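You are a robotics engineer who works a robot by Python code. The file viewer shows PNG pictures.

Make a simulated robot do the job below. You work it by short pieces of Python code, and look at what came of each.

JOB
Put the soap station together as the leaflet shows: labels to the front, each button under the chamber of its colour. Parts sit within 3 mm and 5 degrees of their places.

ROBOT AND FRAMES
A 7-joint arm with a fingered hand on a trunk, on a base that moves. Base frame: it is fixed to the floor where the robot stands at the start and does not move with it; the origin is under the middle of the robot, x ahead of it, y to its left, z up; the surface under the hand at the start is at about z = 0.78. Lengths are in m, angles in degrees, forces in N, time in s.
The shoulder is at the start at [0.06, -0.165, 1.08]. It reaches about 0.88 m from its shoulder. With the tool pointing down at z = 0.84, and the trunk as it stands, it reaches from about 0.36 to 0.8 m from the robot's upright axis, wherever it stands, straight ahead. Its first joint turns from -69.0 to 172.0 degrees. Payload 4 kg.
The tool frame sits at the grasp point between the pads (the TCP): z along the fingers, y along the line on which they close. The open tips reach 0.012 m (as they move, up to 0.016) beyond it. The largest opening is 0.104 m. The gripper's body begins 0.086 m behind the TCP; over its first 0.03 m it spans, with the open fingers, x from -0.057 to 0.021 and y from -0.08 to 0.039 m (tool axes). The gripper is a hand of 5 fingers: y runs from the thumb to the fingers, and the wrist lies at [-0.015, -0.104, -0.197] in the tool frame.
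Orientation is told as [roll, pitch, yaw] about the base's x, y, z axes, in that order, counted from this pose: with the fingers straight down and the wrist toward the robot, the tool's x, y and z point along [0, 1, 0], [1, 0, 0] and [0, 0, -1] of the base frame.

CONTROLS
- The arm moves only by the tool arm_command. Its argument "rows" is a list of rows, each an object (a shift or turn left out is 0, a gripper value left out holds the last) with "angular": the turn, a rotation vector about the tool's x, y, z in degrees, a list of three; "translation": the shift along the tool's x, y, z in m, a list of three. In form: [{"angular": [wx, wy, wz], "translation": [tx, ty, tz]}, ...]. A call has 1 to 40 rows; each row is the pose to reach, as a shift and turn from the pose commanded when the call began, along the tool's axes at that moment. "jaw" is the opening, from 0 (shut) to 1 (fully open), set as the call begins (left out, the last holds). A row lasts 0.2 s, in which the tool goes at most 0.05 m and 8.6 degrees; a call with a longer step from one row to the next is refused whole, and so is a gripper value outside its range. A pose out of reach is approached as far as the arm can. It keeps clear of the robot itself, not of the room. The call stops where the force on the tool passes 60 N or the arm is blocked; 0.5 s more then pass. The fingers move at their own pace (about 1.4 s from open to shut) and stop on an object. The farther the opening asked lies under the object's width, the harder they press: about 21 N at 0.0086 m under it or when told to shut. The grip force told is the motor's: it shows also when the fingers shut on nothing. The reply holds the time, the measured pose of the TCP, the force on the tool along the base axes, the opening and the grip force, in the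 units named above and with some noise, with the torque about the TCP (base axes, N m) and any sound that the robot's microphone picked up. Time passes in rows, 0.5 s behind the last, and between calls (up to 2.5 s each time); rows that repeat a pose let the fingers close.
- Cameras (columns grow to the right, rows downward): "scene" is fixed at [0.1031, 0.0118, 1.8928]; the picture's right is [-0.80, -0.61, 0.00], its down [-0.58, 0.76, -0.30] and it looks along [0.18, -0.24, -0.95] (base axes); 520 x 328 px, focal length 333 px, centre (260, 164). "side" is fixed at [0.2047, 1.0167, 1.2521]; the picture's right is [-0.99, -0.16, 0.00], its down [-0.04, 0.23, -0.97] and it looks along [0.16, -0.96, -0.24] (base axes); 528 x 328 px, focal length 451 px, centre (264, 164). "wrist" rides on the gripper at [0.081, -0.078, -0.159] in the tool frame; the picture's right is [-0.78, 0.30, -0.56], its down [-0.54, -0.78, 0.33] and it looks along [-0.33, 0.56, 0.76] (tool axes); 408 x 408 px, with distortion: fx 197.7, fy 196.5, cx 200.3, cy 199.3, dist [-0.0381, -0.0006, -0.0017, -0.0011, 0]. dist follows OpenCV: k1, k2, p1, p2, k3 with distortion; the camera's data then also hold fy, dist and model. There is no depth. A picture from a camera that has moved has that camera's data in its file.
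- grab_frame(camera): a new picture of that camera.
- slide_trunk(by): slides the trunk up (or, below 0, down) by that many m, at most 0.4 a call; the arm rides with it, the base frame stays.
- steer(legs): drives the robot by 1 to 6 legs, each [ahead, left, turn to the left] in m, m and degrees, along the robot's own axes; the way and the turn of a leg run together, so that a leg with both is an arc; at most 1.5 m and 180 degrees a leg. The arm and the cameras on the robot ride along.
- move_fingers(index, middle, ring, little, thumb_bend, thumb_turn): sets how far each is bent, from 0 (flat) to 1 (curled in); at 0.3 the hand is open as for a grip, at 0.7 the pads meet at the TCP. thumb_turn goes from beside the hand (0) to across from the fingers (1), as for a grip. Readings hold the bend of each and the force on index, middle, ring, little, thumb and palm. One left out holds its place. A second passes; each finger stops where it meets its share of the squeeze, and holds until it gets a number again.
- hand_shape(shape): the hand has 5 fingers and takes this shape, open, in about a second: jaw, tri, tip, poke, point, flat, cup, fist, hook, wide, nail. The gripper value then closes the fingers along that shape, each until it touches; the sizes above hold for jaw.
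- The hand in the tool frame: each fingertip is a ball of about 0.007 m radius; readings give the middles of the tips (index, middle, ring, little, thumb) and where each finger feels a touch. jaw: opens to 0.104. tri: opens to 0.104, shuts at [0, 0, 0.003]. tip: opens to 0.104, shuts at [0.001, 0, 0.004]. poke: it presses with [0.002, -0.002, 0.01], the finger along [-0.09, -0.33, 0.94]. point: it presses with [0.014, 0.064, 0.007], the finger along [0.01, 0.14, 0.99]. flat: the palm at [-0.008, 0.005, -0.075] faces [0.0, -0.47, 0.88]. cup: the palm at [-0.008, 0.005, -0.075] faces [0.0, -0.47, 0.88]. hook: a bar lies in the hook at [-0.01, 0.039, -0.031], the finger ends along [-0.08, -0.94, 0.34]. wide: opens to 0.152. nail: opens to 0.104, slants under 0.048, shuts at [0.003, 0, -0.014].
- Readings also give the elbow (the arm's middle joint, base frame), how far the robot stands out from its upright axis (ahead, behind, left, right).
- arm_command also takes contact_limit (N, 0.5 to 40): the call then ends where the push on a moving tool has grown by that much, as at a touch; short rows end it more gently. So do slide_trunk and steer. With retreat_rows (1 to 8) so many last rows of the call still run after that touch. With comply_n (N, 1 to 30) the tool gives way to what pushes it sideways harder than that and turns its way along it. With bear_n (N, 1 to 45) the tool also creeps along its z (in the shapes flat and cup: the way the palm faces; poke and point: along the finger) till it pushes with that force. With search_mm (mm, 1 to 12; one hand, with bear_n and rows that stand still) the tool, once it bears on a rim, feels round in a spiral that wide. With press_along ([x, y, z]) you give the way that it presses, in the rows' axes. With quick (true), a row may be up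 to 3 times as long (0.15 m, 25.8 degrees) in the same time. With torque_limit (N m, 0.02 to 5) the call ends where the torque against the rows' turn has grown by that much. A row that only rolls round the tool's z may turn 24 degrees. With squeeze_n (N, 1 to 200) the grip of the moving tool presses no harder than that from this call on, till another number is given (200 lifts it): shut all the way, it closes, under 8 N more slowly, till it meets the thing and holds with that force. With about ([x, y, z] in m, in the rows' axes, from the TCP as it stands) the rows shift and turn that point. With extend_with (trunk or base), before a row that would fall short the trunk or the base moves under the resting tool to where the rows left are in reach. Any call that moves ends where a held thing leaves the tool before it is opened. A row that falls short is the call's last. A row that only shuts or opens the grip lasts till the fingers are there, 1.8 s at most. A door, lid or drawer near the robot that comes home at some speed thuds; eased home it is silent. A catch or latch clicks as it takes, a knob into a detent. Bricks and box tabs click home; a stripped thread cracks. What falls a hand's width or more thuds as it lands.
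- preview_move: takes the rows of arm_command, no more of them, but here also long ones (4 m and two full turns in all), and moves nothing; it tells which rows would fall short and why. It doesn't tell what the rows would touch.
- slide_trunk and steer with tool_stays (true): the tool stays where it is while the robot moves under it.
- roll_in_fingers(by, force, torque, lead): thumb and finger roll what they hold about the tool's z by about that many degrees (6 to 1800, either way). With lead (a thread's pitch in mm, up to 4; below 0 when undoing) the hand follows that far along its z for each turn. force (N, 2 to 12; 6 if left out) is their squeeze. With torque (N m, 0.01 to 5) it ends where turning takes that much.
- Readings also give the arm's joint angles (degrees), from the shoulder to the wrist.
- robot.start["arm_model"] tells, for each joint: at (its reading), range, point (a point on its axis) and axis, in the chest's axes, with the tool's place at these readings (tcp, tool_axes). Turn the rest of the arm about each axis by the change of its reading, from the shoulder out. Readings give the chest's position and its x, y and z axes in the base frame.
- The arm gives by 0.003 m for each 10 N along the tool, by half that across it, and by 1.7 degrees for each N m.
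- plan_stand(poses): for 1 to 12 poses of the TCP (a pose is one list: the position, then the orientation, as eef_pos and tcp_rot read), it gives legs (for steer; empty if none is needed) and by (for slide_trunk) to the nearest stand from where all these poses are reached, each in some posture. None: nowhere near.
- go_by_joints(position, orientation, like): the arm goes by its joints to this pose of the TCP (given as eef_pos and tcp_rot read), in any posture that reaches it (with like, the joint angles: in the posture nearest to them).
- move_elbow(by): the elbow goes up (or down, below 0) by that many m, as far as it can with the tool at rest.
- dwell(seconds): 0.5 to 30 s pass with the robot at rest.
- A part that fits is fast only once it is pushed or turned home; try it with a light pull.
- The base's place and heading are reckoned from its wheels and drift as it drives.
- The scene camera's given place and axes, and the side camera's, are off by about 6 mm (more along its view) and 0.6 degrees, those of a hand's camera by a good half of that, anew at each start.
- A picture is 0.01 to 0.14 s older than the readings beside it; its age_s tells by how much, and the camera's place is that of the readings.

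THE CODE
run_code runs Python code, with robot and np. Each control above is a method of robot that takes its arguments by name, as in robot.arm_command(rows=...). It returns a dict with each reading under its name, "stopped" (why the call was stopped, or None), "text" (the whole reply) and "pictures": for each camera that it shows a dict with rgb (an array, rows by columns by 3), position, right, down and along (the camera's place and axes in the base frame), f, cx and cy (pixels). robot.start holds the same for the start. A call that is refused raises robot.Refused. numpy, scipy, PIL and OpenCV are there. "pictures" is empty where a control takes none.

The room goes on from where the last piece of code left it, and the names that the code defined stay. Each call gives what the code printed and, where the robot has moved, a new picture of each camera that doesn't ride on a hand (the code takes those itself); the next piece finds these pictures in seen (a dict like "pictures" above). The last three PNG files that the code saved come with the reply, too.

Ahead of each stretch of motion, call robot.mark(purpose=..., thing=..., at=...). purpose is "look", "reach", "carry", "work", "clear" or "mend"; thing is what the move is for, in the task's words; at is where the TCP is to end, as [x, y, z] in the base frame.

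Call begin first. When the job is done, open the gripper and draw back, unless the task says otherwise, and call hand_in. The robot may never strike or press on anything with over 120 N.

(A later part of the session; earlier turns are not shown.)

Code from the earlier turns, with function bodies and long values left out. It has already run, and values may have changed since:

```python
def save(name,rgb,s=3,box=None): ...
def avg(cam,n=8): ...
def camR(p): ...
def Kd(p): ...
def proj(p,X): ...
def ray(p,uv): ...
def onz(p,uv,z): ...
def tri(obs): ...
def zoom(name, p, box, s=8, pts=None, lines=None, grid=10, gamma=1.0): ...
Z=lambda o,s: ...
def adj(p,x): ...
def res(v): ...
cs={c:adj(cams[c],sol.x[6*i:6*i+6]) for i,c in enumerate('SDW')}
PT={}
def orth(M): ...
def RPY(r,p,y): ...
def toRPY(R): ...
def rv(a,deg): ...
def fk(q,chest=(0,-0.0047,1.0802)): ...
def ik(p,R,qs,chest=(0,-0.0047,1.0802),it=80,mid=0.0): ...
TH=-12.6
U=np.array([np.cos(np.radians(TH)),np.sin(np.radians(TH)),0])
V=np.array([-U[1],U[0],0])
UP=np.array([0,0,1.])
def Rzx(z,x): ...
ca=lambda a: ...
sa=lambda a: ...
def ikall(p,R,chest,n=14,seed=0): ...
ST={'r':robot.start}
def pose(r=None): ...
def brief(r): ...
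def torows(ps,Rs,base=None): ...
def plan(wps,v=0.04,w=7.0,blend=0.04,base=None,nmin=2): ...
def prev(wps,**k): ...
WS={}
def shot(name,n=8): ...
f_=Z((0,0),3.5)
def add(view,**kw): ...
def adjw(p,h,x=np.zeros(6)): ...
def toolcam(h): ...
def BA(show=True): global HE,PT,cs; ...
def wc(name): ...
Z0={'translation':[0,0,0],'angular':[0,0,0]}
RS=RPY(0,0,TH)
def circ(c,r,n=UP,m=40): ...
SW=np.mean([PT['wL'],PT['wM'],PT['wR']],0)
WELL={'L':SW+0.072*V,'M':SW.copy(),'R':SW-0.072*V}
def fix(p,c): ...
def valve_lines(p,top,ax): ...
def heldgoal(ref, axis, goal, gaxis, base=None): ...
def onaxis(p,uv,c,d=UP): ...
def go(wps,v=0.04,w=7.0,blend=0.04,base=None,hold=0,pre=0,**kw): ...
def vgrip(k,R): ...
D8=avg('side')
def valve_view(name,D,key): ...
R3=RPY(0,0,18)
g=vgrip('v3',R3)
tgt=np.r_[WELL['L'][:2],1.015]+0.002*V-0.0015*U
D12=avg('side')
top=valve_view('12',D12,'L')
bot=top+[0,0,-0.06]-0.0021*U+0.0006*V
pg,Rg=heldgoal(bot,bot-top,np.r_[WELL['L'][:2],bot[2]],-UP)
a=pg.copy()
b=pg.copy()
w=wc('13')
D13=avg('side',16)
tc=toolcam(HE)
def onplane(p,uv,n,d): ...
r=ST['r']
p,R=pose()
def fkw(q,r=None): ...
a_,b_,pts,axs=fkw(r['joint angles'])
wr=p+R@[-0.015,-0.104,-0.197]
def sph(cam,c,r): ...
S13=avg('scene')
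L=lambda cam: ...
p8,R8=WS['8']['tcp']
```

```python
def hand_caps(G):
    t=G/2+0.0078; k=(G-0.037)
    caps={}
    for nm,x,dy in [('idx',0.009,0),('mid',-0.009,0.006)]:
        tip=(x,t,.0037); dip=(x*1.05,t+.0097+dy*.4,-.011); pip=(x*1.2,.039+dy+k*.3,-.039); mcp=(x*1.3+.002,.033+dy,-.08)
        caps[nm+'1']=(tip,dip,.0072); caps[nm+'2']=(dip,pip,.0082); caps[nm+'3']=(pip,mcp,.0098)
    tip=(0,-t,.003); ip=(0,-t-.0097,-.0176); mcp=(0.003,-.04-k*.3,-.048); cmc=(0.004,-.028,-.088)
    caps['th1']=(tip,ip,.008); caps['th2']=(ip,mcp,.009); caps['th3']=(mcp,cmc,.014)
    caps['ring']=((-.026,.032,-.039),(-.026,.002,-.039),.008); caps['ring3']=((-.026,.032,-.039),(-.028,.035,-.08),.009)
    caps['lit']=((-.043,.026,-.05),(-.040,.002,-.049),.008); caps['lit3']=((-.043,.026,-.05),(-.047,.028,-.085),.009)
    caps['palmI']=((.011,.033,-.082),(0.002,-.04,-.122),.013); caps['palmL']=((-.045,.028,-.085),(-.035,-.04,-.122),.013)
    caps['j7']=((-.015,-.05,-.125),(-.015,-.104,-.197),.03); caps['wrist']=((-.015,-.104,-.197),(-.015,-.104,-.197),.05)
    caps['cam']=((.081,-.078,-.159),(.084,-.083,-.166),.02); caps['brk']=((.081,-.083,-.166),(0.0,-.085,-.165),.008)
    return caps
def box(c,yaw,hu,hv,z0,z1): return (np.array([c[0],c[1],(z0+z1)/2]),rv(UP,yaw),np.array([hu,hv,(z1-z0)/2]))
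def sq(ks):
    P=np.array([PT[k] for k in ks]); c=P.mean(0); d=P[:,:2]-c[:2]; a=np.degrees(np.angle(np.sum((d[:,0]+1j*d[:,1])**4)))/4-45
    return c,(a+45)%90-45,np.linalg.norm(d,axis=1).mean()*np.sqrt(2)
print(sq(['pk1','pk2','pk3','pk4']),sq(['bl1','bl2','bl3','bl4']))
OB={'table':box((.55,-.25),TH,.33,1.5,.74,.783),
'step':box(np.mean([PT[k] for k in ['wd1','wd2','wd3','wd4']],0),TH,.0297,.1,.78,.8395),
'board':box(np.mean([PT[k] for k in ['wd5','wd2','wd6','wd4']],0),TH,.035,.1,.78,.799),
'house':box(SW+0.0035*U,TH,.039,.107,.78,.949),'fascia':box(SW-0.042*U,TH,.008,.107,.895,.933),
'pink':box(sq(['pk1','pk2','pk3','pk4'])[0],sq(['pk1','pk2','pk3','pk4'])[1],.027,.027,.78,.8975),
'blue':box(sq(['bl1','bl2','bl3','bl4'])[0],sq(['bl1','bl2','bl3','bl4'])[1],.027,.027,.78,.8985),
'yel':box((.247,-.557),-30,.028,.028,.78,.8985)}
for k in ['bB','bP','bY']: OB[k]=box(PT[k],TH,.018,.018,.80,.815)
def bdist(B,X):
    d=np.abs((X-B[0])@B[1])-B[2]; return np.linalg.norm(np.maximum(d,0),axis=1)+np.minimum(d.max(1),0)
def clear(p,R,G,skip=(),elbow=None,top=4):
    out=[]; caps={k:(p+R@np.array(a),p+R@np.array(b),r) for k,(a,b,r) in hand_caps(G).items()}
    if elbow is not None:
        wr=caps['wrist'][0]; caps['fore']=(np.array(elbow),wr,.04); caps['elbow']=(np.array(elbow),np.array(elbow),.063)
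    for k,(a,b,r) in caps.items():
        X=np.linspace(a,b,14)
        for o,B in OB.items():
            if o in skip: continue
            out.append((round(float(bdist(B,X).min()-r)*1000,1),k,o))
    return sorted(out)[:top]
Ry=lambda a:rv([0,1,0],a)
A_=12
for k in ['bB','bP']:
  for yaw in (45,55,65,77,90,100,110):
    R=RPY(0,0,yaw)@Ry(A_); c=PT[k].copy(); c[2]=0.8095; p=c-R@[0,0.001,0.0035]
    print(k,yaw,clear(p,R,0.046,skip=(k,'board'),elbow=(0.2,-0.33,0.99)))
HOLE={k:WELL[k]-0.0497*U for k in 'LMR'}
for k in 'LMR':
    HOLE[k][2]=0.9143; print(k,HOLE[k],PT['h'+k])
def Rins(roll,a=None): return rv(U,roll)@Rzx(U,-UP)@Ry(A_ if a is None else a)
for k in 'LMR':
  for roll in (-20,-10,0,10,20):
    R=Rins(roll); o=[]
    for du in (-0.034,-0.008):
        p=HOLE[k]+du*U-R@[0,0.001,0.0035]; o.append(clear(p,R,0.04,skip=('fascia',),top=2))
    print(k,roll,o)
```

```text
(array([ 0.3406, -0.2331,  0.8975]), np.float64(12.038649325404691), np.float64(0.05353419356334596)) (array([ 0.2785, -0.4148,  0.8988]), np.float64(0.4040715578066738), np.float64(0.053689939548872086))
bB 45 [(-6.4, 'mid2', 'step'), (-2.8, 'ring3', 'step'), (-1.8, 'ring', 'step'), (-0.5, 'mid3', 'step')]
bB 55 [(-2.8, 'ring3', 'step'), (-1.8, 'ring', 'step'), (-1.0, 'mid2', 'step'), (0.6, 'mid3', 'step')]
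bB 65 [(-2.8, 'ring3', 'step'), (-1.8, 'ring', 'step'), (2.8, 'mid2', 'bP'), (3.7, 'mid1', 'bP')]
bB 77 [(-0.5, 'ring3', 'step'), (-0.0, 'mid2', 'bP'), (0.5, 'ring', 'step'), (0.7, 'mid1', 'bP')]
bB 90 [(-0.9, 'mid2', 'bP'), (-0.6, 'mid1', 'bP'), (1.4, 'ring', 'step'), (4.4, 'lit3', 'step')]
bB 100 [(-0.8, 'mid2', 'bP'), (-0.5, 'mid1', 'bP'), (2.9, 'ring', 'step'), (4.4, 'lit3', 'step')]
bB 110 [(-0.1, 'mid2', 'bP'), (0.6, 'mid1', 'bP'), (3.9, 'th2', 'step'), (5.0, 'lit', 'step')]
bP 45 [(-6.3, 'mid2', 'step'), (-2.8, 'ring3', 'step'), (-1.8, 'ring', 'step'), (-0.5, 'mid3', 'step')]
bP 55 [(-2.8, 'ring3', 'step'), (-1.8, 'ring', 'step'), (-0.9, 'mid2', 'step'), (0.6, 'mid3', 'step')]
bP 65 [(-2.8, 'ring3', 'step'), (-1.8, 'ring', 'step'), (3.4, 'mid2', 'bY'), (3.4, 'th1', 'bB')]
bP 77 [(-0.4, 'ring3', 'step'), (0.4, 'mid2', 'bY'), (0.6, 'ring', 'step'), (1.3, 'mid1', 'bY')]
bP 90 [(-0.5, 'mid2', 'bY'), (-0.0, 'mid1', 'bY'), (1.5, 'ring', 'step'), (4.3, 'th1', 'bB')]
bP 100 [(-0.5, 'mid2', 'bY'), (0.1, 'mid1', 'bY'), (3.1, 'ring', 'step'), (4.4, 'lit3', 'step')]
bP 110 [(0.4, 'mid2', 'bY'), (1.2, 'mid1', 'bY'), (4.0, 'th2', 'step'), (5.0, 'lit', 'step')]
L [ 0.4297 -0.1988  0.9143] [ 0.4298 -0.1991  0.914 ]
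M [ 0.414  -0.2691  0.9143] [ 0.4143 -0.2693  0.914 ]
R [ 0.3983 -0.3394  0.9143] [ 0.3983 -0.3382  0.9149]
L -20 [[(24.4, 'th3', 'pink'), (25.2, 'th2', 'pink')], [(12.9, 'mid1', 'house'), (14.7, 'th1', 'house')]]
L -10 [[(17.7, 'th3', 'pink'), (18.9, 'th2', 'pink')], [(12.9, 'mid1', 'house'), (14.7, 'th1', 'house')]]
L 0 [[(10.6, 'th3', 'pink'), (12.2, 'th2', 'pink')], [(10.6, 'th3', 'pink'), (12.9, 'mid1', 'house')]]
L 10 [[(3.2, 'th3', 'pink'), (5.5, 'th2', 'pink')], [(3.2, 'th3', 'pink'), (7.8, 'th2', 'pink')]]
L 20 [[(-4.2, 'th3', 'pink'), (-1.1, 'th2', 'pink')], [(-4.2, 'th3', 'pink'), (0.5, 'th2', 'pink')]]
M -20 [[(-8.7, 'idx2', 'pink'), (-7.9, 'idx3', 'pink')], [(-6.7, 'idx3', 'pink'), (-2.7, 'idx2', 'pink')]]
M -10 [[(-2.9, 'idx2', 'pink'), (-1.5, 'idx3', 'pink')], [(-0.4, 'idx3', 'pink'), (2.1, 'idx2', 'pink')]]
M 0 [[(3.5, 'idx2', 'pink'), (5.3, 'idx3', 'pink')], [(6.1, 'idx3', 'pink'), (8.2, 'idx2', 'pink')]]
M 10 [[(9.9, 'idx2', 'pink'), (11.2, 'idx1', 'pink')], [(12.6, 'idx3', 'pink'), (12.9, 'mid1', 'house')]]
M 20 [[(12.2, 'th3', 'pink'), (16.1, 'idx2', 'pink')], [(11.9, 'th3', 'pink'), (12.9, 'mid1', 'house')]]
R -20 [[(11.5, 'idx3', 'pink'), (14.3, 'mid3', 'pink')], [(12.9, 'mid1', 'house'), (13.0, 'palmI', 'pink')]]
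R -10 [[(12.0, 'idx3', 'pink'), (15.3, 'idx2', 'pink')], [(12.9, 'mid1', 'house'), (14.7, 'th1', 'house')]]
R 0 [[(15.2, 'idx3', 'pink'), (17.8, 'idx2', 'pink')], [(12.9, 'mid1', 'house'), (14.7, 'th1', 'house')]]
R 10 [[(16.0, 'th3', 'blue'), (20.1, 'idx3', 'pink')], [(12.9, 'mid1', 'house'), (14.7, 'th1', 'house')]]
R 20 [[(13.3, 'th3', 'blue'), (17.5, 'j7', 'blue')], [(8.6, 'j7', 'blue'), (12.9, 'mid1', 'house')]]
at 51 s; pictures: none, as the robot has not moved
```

```python
def bgrip(k,yaw,a,zc=0.8095):
    R=RPY(0,0,yaw)@Ry(a); c=PT[k].copy(); c[2]=zc; return c-R@[0,0.001,0.0035],R
for a in (8,10):
  for k,sk in [('bY',()),('bP',('bY',)),('bB',('bY','bP'))]:
    for yaw in (80,90,100,110):
        p,R=bgrip(k,yaw,a)
        o=ikall(p,R,(0,-.004,1.26),n=5)
        print(a,k,yaw,clear(p,R,0.048,skip=(k,'board')+sk,elbow=o[0][2] if o else None,top=3),*( (round(o[0][0]),np.round(o[0][1]),np.round(o[0][2],2)) if o else ['none']))
  for k,roll in [('L',-15),('M',15),('R',5)]:
    R=Rins(roll,a); o=[]
    for du in (-0.034,-0.008):
        p=HOLE[k]+du*U-R@[0,0.001,0.0035]; o.append(clear(p,R,0.04,skip=('fascia',),top=2))
    print(k,roll,o)
def longprev(wps):
    ps=[np.array(a,float) for a,_ in wps]; Rs=[b for _,b in wps]; r=robot.preview_move(rows=torows(ps,Rs)); print(r['text']); return r
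p,R=pose(); pY,RY=bgrip('bY',100,10); Ri=Rins(15,10); pi=HOLE['M']-0.01*U
r=longprev([(p+[0,0,.06],R),([.44,0,.97],RPY(0,0,60)),(pY+[0,0,.05],RY),(pY,RY),(pY+[0,0,.1],RY),(pi-0.04*U+[0,0,.06],Ri),(pi-0.03*U,Ri),(pi,Ri)])
print(r.keys())
```

```text
8 bY 80 [(3.0, 'th1', 'bP'), (4.2, 'ring', 'step'), (4.3, 'ring3', 'step')] 49 [ 57.  28. -91.  95.  77. -42. -16.] [ 0.32 -0.31  1.09]
8 bY 90 [(4.0, 'th1', 'bP'), (4.9, 'ring', 'step'), (7.7, 'th2', 'bP')] 46 [ 41.  23. -67.  91.  73. -62. -36.] [ 0.27 -0.28  1.02]
8 bY 100 [(6.1, 'th1', 'bP'), (6.3, 'ring', 'step'), (8.4, 'lit', 'step')] 44 [ 43.  21. -68.  86.  79. -67. -47.] [ 0.29 -0.27  1.03]
8 bY 110 [(5.4, 'th2', 'step'), (7.0, 'th1', 'step'), (8.5, 'lit', 'step')] 41 [ 46.  18. -70.  82.  84. -72. -57.] [ 0.3  -0.25  1.04]
8 bP 80 [(2.3, 'th1', 'bB'), (4.2, 'ring', 'step'), (4.3, 'ring3', 'step')] 43 [ 60.  38. -96. 101.  82. -37. -21.] [ 0.3  -0.36  1.12]
8 bP 90 [(3.3, 'th1', 'bB'), (4.9, 'ring', 'step'), (7.4, 'th2', 'bB')] 47 [ 38.  33. -65.  97.  77. -62. -40.] [ 0.25 -0.33  1.03]
8 bP 100 [(5.3, 'th1', 'bB'), (6.4, 'ring', 'step'), (8.4, 'lit', 'step')] 48 [ 40.  31. -66.  93.  82. -67. -50.] [ 0.26 -0.32  1.04]
8 bP 110 [(5.4, 'th2', 'step'), (7.1, 'th1', 'step'), (8.5, 'lit', 'step')] 43 [ 43.  28. -68.  89.  86. -72. -60.] [ 0.28 -0.31  1.04]
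8 bB 80 [(4.1, 'ring', 'step'), (4.2, 'ring3', 'step'), (8.0, 'lit3', 'step')] 38 [  64.   48. -103.  106.   90.  -33.  -30.] [ 0.28 -0.4   1.15]
8 bB 90 [(4.8, 'ring', 'step'), (8.0, 'lit3', 'step'), (8.4, 'lit', 'step')] 42 [ 34.  42. -61. 102.  81. -62. -46.] [ 0.21 -0.38  1.05]
8 bB 100 [(6.2, 'ring', 'step'), (8.4, 'lit', 'step'), (8.4, 'lit3', 'step')] 46 [ 37.  40. -63.  98.  86. -67. -55.] [ 0.23 -0.37  1.05]
8 bB 110 [(5.3, 'th2', 'step'), (6.9, 'th1', 'step'), (8.5, 'lit', 'step')] 42 [ 40.  37. -66.  95.  89. -73. -64.] [ 0.25 -0.36  1.05]
L -15 [[(17.7, 'th3', 'pink'), (20.7, 'th2', 'pink')], [(13.5, 'mid1', 'house'), (14.7, 'th1', 'house')]]
M 15 [[(11.2, 'th3', 'pink'), (11.8, 'idx2', 'pink')], [(8.6, 'th3', 'pink'), (11.6, 'palmI', 'pink')]]
R 5 [[(14.7, 'idx3', 'pink'), (16.6, 'th3', 'blue')], [(13.5, 'mid1', 'house'), (14.7, 'th1', 'house')]]
10 bY 80 [(2.5, 'ring', 'step'), (2.5, 'ring3', 'step'), (3.0, 'th1', 'bP')] 51 [ 58.  28. -92.  93.  81. -42. -18.] [ 0.32 -0.31  1.1 ]
10 bY 90 [(3.2, 'ring', 'step'), (4.0, 'th1', 'bP'), (6.2, 'lit3', 'step')] 45 [ 41.  22. -67.  89.  75. -64. -37.] [ 0.28 -0.28  1.02]
10 bY 100 [(4.7, 'ring', 'step'), (6.2, 'th1', 'bP'), (6.8, 'lit', 'step')] 43 [ 44.  20. -68.  84.  81. -68. -48.] [ 0.29 -0.26  1.03]
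10 bY 110 [(4.5, 'th2', 'step'), (6.4, 'th1', 'step'), (6.8, 'lit', 'step')] 40 [ 46.  17. -70.  80.  85. -73. -57.] [ 0.3  -0.25  1.04]
10 bP 80 [(2.2, 'th1', 'bB'), (2.5, 'ring', 'step'), (2.5, 'ring3', 'step')] 44 [ 60.  38. -97. 100.  86. -38. -24.] [ 0.3  -0.36  1.12]
10 bP 90 [(3.2, 'ring', 'step'), (3.3, 'th1', 'bB'), (6.2, 'lit3', 'step')] 48 [ 38.  32. -64.  96.  79. -64. -40.] [ 0.25 -0.33  1.03]
10 bP 100 [(4.7, 'ring', 'step'), (5.4, 'th1', 'bB'), (6.4, 'lit3', 'step')] 46 [ 41.  30. -66.  92.  84. -69. -50.] [ 0.26 -0.32  1.04]
10 bP 110 [(4.5, 'th2', 'step'), (6.4, 'th1', 'step'), (6.8, 'lit', 'step')] 41 [ 44.  27. -68.  88.  87. -74. -60.] [ 0.28 -0.3   1.04]
10 bB 80 [(2.4, 'ring', 'step'), (2.4, 'ring3', 'step'), (6.2, 'lit3', 'step')] 40 [ 31.  43. -59. 104.  78. -58. -35.] [ 0.2  -0.39  1.05]
10 bB 90 [(3.1, 'ring', 'step'), (6.2, 'lit3', 'step'), (6.8, 'lit', 'step')] 44 [ 34.  41. -61. 100.  83. -64. -46.] [ 0.22 -0.38  1.05]
10 bB 100 [(4.6, 'ring', 'step'), (6.4, 'lit3', 'step'), (6.8, 'lit', 'step')] 46 [ 38.  39. -63.  97.  87. -69. -55.] [ 0.23 -0.37  1.05]
10 bB 110 [(4.4, 'th2', 'step'), (6.3, 'th1', 'step'), (6.8, 'lit', 'step')] 41 [ 41.  37. -66.  93.  90. -74. -64.] [ 0.25 -0.35  1.05]
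L -15 [[(19.4, 'th3', 'pink'), (21.4, 'th2', 'pink')], [(13.2, 'mid1', 'house'), (14.7, 'th1', 'house')]]
M 15 [[(12.4, 'idx2', 'pink'), (12.7, 'th3', 'pink')], [(11.2, 'th3', 'pink'), (13.2, 'mid1', 'house')]]
R 5 [[(16.1, 'idx3', 'pink'), (17.4, 'th3', 'blue')], [(13.2, 'mid1', 'house'), (14.7, 'th1', 'house')]]
every row is in reach
fingertips at the last pose, as now bent (base frame): [[0.408, -0.258, 0.908], [0.409, -0.26, 0.925], [0.341, -0.266, 0.949], [0.337, -0.269, 0.961], [0.404, -0.276, 0.911]]
dict_keys(['stopped', 'text', 'every row is in reach', 'fingertips at the last pose, as now bent (base frame)', 'pictures'])
at 51 s; pictures: scene, side
```

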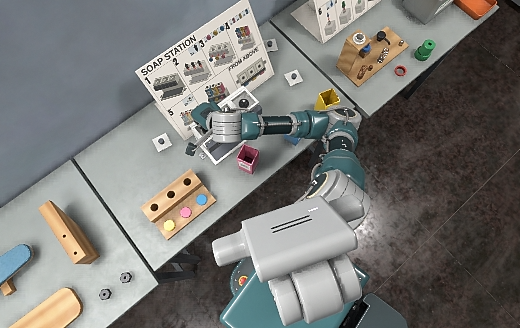

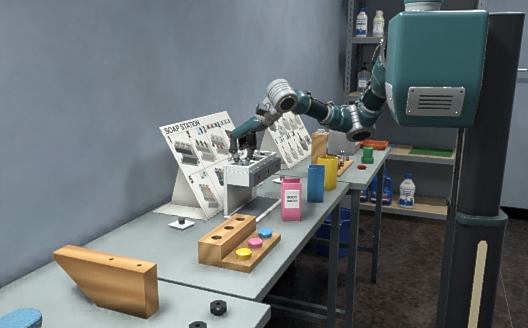

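```python
A_=8
p,R=pose(); pY,RY=bgrip('bY',100,A_)
robot.mark(purpose='reach',thing='yellow button',at=pY.tolist())
wps=[(p+[0,0,.06],R),([.445,-0.03,0.99],RPY(0,0,60)),(pY+[0,0,.10],RY),(pY+[0,0,.04],RY)]
prev(wps,blend=[0.025,0.06,0.03])
go(wps,base=(p-[0,0,.001],R),pre=1,blend=[0.025,0.06,0.03],w=7.5,jaw=0.18)
shot('14'); S14=avg('scene'); D14=avg('side'); w=wc('14')
zoom('a.png',S14,(180,80,280,180),10)
zoom('b.png',w,(0,0,408,408),3.5,grid=20,pts=proj(w,[PT[k] for k in ['bY','bB','bP','wd1','wd2','wd5','wd3','wd4','wd6']]))
zoom('c.png',w,(110,170,270,330),8,lines=[proj(w,circ(np.r_[PT[k][:2],.815],.018)) for k in ['bY','bP']])
```

```text
22 every row is in reach
fingertips at the last pose, as now bent (base frame): [[0.401, 0.094, 0.848], [0.417, 0.1, 0.848], [0.445, 0.091, 0.914], [0.458, 0.092, 0.917], [0.411, 0.079, 0.849]]
t 56.5 pos [0.4101, 0.0891, 0.8518] rot [8.5, 0.0, 99.8] F [0.0, 0.4, -0.6] gap 0.019 grip 0.1 stop None
   q [38.8, 18.5, -57.0, 91.9, 73.2, -77.8, -43.2] elbow [0.2749, -0.2566, 1.0134] ff [0.1, 0.0, 0.1, 0.0, 0.0, 0.1]
   * joints allow a turn about the tool's z of: [130.0, -140.0]
at 57 s; pictures: scene, side, a.png, b.png, c.png
```

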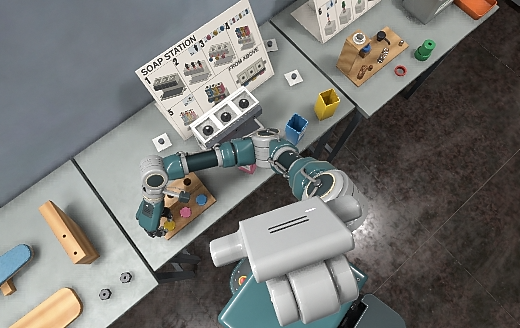

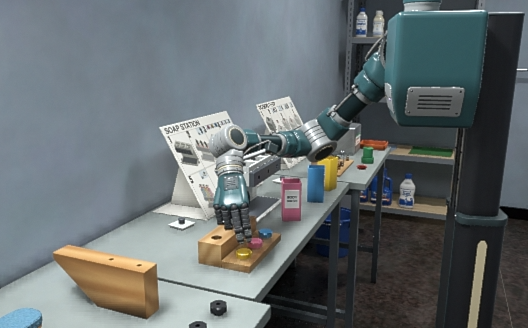

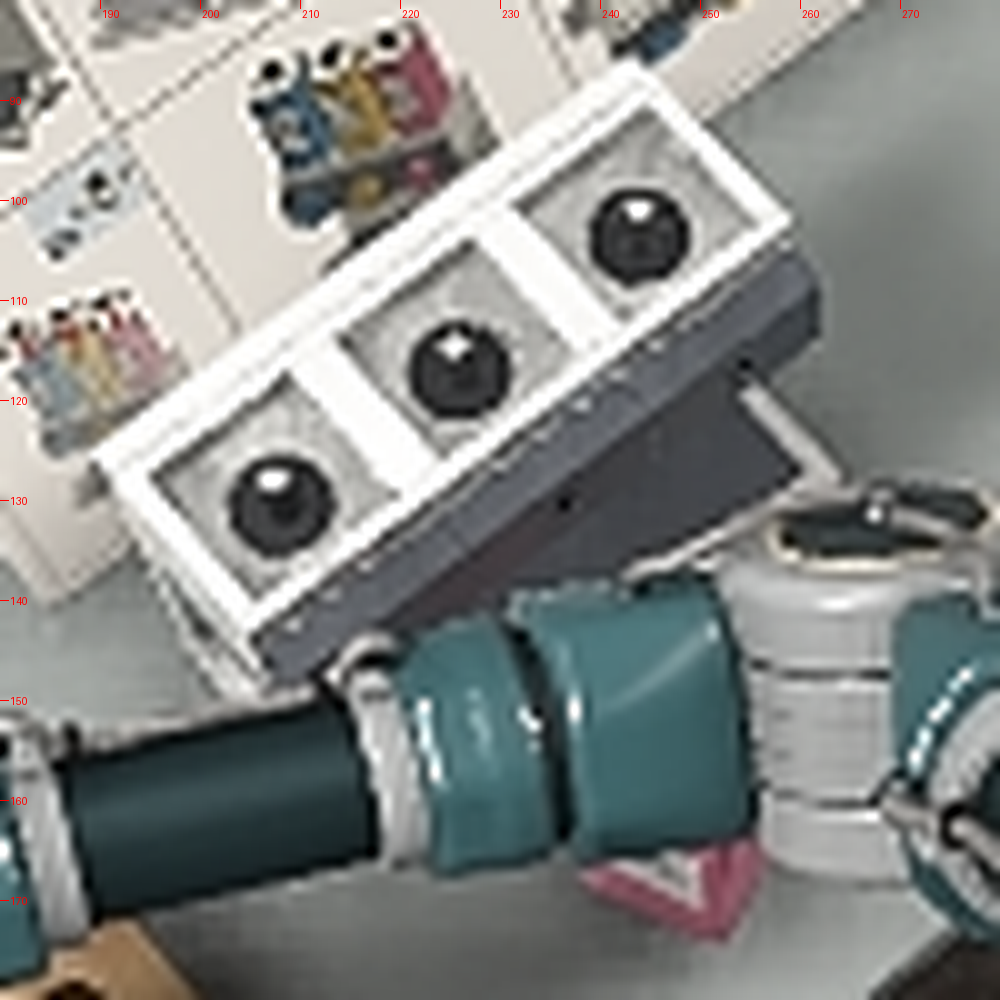

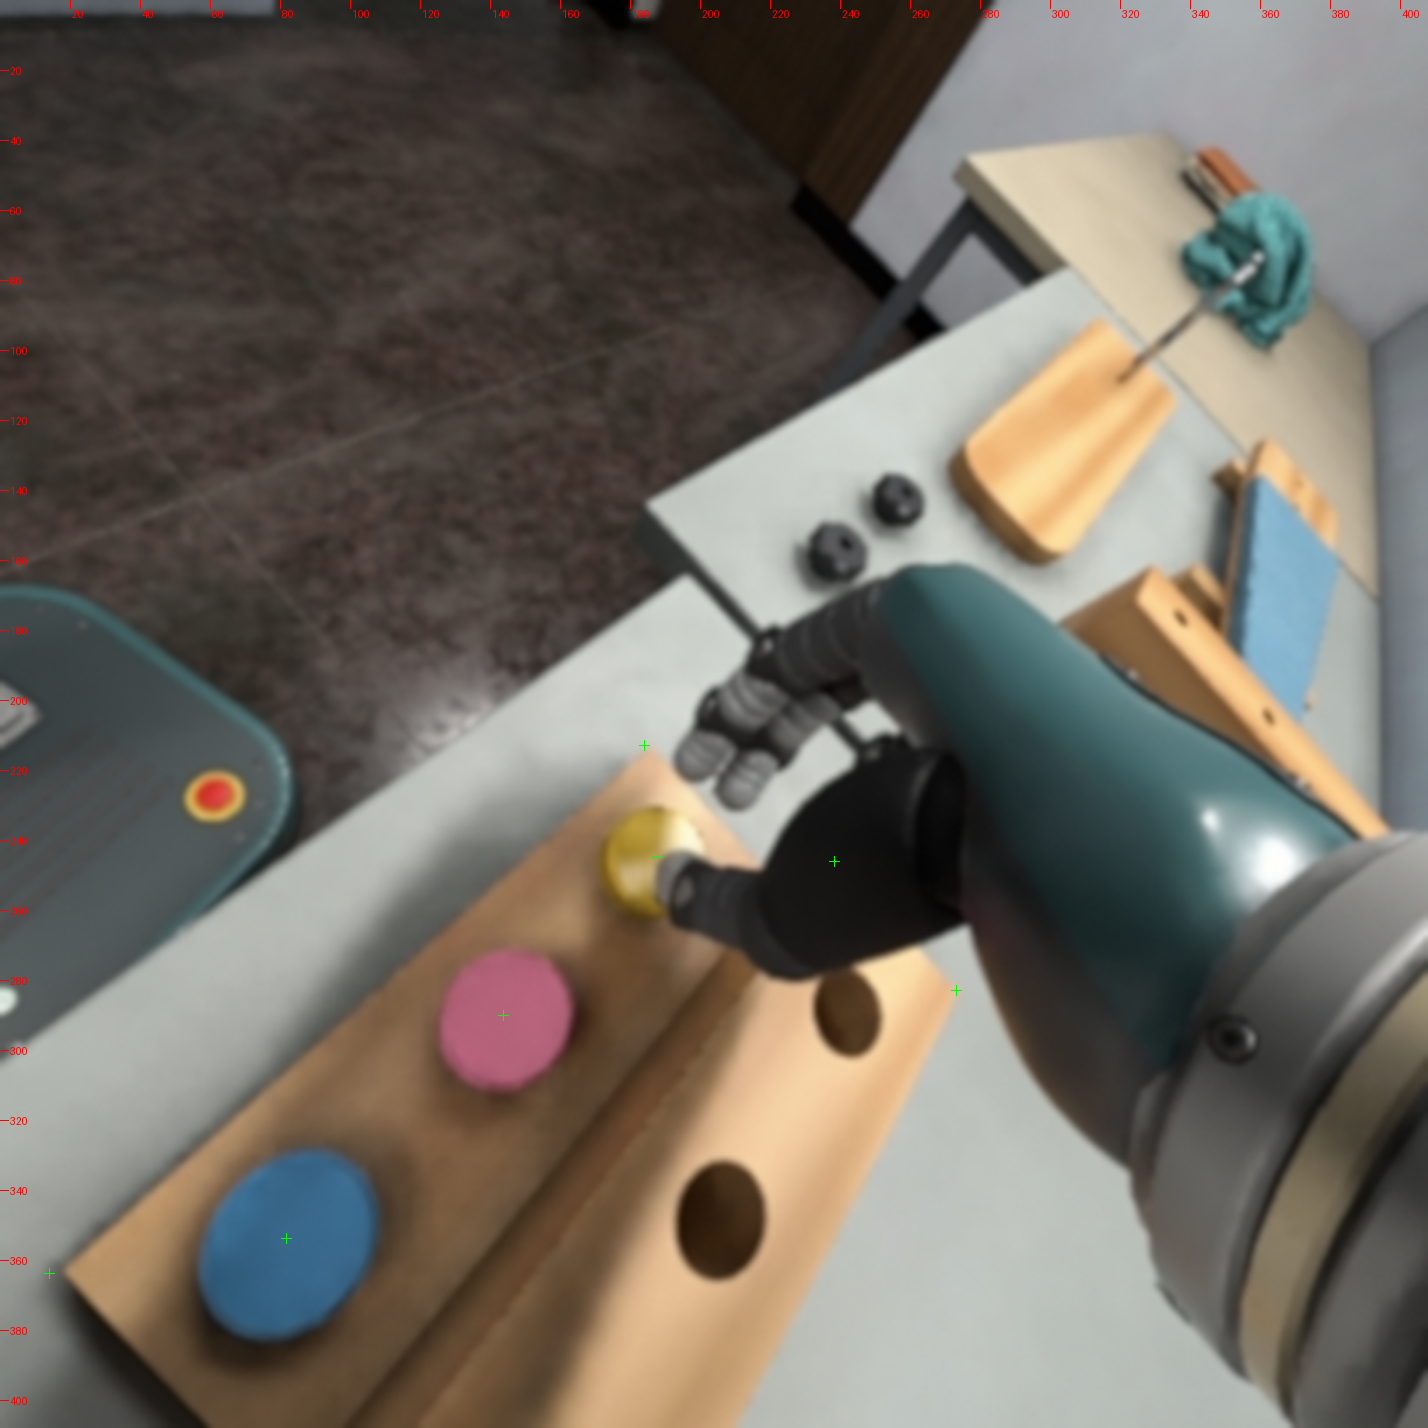

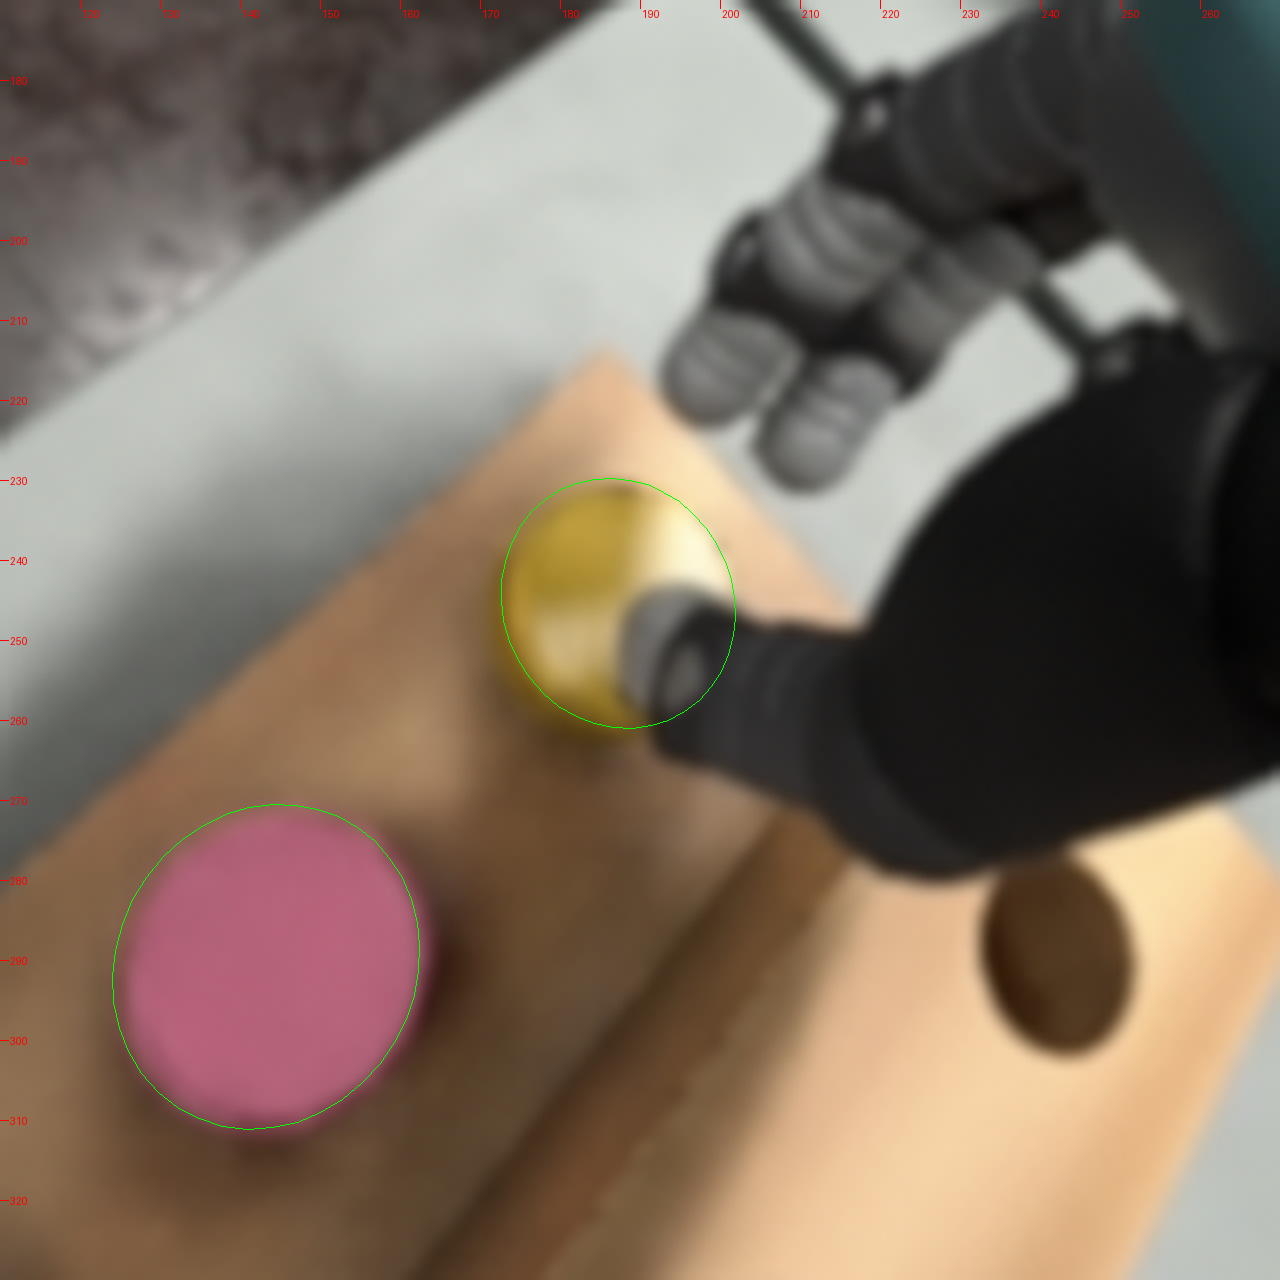

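```python
z14=Z((110,170),8)
add('14',bY=z14(620,607),bP=z14(276,972),bB=f_(289,1243),wd5=f_(61,1271),wd6=z14(608,341),wd3=f_(962,992))
BA(False)
for k in ['bY','bP','bB','wL','wM','wR','hL','hM','hR','wd2','wd4','wd5','wd6']: print(k,PT[k])
pY,RY=bgrip('bY',100,A_,zc=PT['bY'][2]-0.0058); print(pY)
r=go([(pY+[0,0,0.02],RY),(pY,RY)],v=0.008,blend=0.005,jaw=0.47)
shot('15'); D15=avg('side'); w=wc('15'); print(r['fingertips'])
p,R=pose(); print([p+R@np.array(t) for t in np.array(r['fingertips'])[[0,1,4]]])
zoom('a.png',D15,(205,195,285,275),14,gamma=0.8)
zoom('c.png',w,(140,170,270,300),9,gamma=0.8,lines=[proj(w,circ(PT[k],.018)) for k in ['bY','bP']])
```

```text
HE [-0.0003  0.0005 -0.0028 -0.0021  0.0079 -0.0035]
S [ 0.0016  0.0038 -0.002  -0.0005  0.0013  0.0009]
D [ 0.001   0.0038 -0.002  -0.0023  0.0001  0.0065]
0 [ 0.0002 -0.     -0.     -0.0002  0.0002  0.0006]
14 [-0.     -0.      0.0001 -0.0003  0.0004  0.    ]
2 [-0.0003 -0.0001  0.0003 -0.0007  0.0003 -0.0001]
3 [ 0.0003  0.0002 -0.0001  0.0006 -0.001  -0.0012]
4 [ 0.0003  0.      0.      0.0002 -0.0006  0.0003]
6 [-0.0001 -0.0001 -0.0005  0.0002 -0.0001  0.0002]
8 [-0.0003 -0.0001  0.0001 -0.0002  0.0004 -0.0001]
tips [[-0.207  -0.4253]
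 [-0.3587 -0.0993]
 [ 0.5985  1.5084]]
bY [0.4124 0.0893 0.814 ]
bP [0.3982 0.0255 0.813 ]
bB [ 0.384  -0.0376  0.8148]
wL [ 0.4788 -0.2099  0.9284]
wM [ 0.4632 -0.2803  0.9287]
wR [ 0.4471 -0.3504  0.9282]
hL [ 0.4305 -0.1992  0.9131]
hM [ 0.4149 -0.2694  0.9131]
hR [ 0.3988 -0.3384  0.9139]
wd2 [ 0.416  -0.0809  0.8387]
wd4 [0.4596 0.1141 0.8376]
wd5 [ 0.3476 -0.0664  0.797 ]
wd6 [0.3903 0.1304 0.8   ]
[0.4131 0.0884 0.8117]
t 58.4 pos [0.4133, 0.0866, 0.8122] rot [7.8, 0.2, 100.3] F [-0.2, -0.4, 0.1] gap 0.0478 grip 0.2 stop None
   q [36.7, 17.7, -58.1, 86.8, 71.9, -74.3, -48.7] elbow [0.2664, -0.2509, 1.0037] ff [0.0, 0.0, 0.1, 0.0, 0.1, 0.0]
   * joints allow a turn about the tool's z of: [140.0, -140.0]
[[0.0075, 0.0312, 0.0039], [-0.0078, 0.0304, 0.0036], [-0.0247, -0.0066, -0.0555], [-0.0359, -0.0086, -0.061], [-0.0001, -0.0329, 0.0029]]
[array([0.3999, 0.1159, 0.8092]), array([0.415 , 0.1178, 0.8075]), array([0.4189, 0.0542, 0.8094])]
at 58 s; pictures: scene, side, a.png, c.png
```

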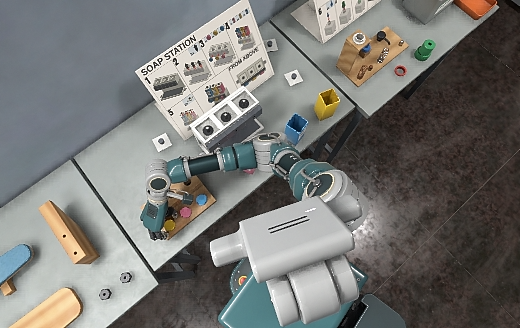

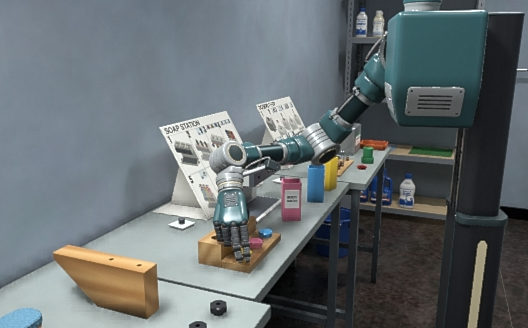

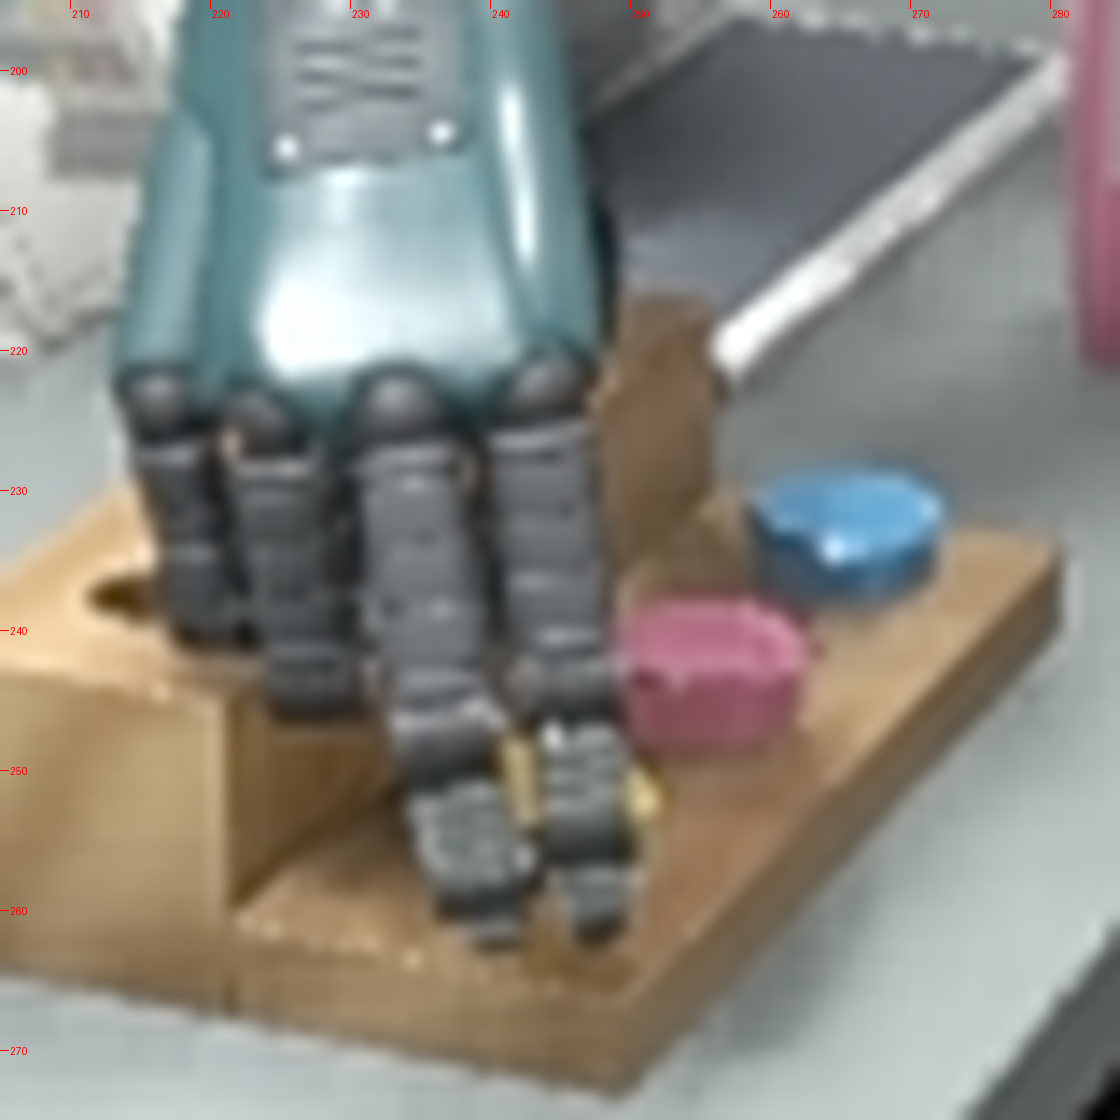

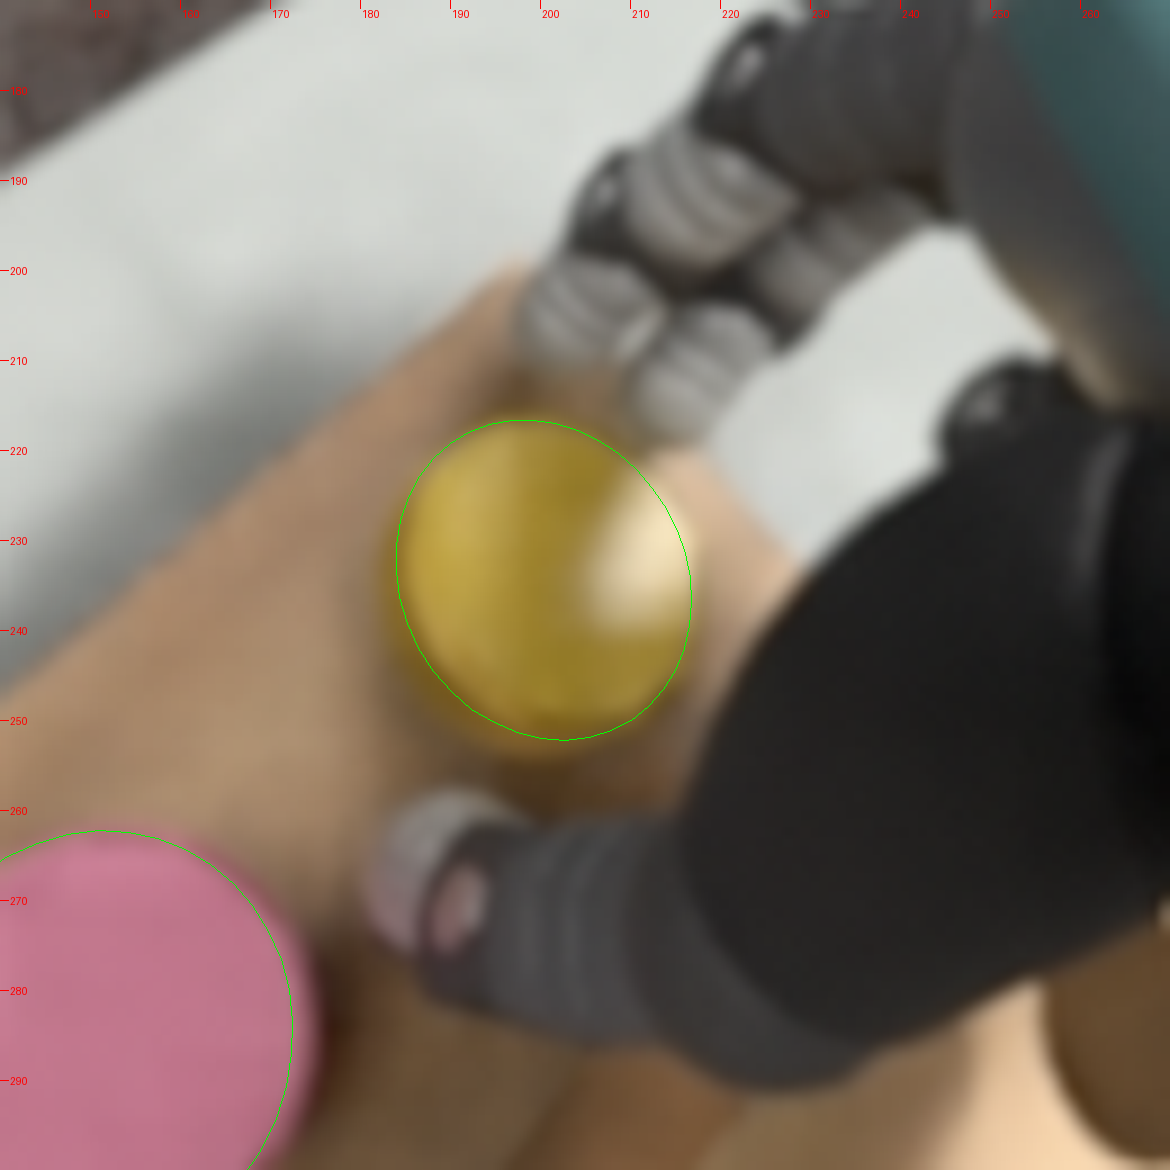

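```python
r=brief(robot.arm_command(rows=[Z0],jaw=0.2,squeeze_n=16)); print(r['fingertips'])
shot('16'); w=wc('16')
zoom('c.png',w,(160,190,250,280),13,gamma=0.8,lines=[proj(w,circ(PT[k],.018)) for k in ['bY']])
```

```text
t 59.7 pos [0.4134, 0.0866, 0.8123] rot [7.7, 0.2, 100.2] F [0.5, -0.1, -0.1] gap 0.0303 grip 16.1 stop None
   q [36.7, 17.7, -58.1, 86.9, 71.9, -74.3, -48.7] elbow [0.2664, -0.2509, 1.0037] ff [6.1, 8.2, 0.1, 0.0, 14.2, 0.0]
   * mean force: [0.24, -0.08, 0.11]
   * touch: [[0.0059, 0.0171, 0.003], [-0.0077, 0.0172, 0.0039], -, -, [0.0012, -0.0168, 0.0027]]
   * joints allow a turn about the tool's z of: [140.0, -140.0]
[[0.0088, 0.0212, 0.0028], [-0.0088, 0.0201, 0.0041], [-0.025, -0.0068, -0.0618], [-0.0364, -0.0081, -0.0668], [0.0001, -0.022, 0.003]]
at 60 s; pictures: scene, side, c.png
```

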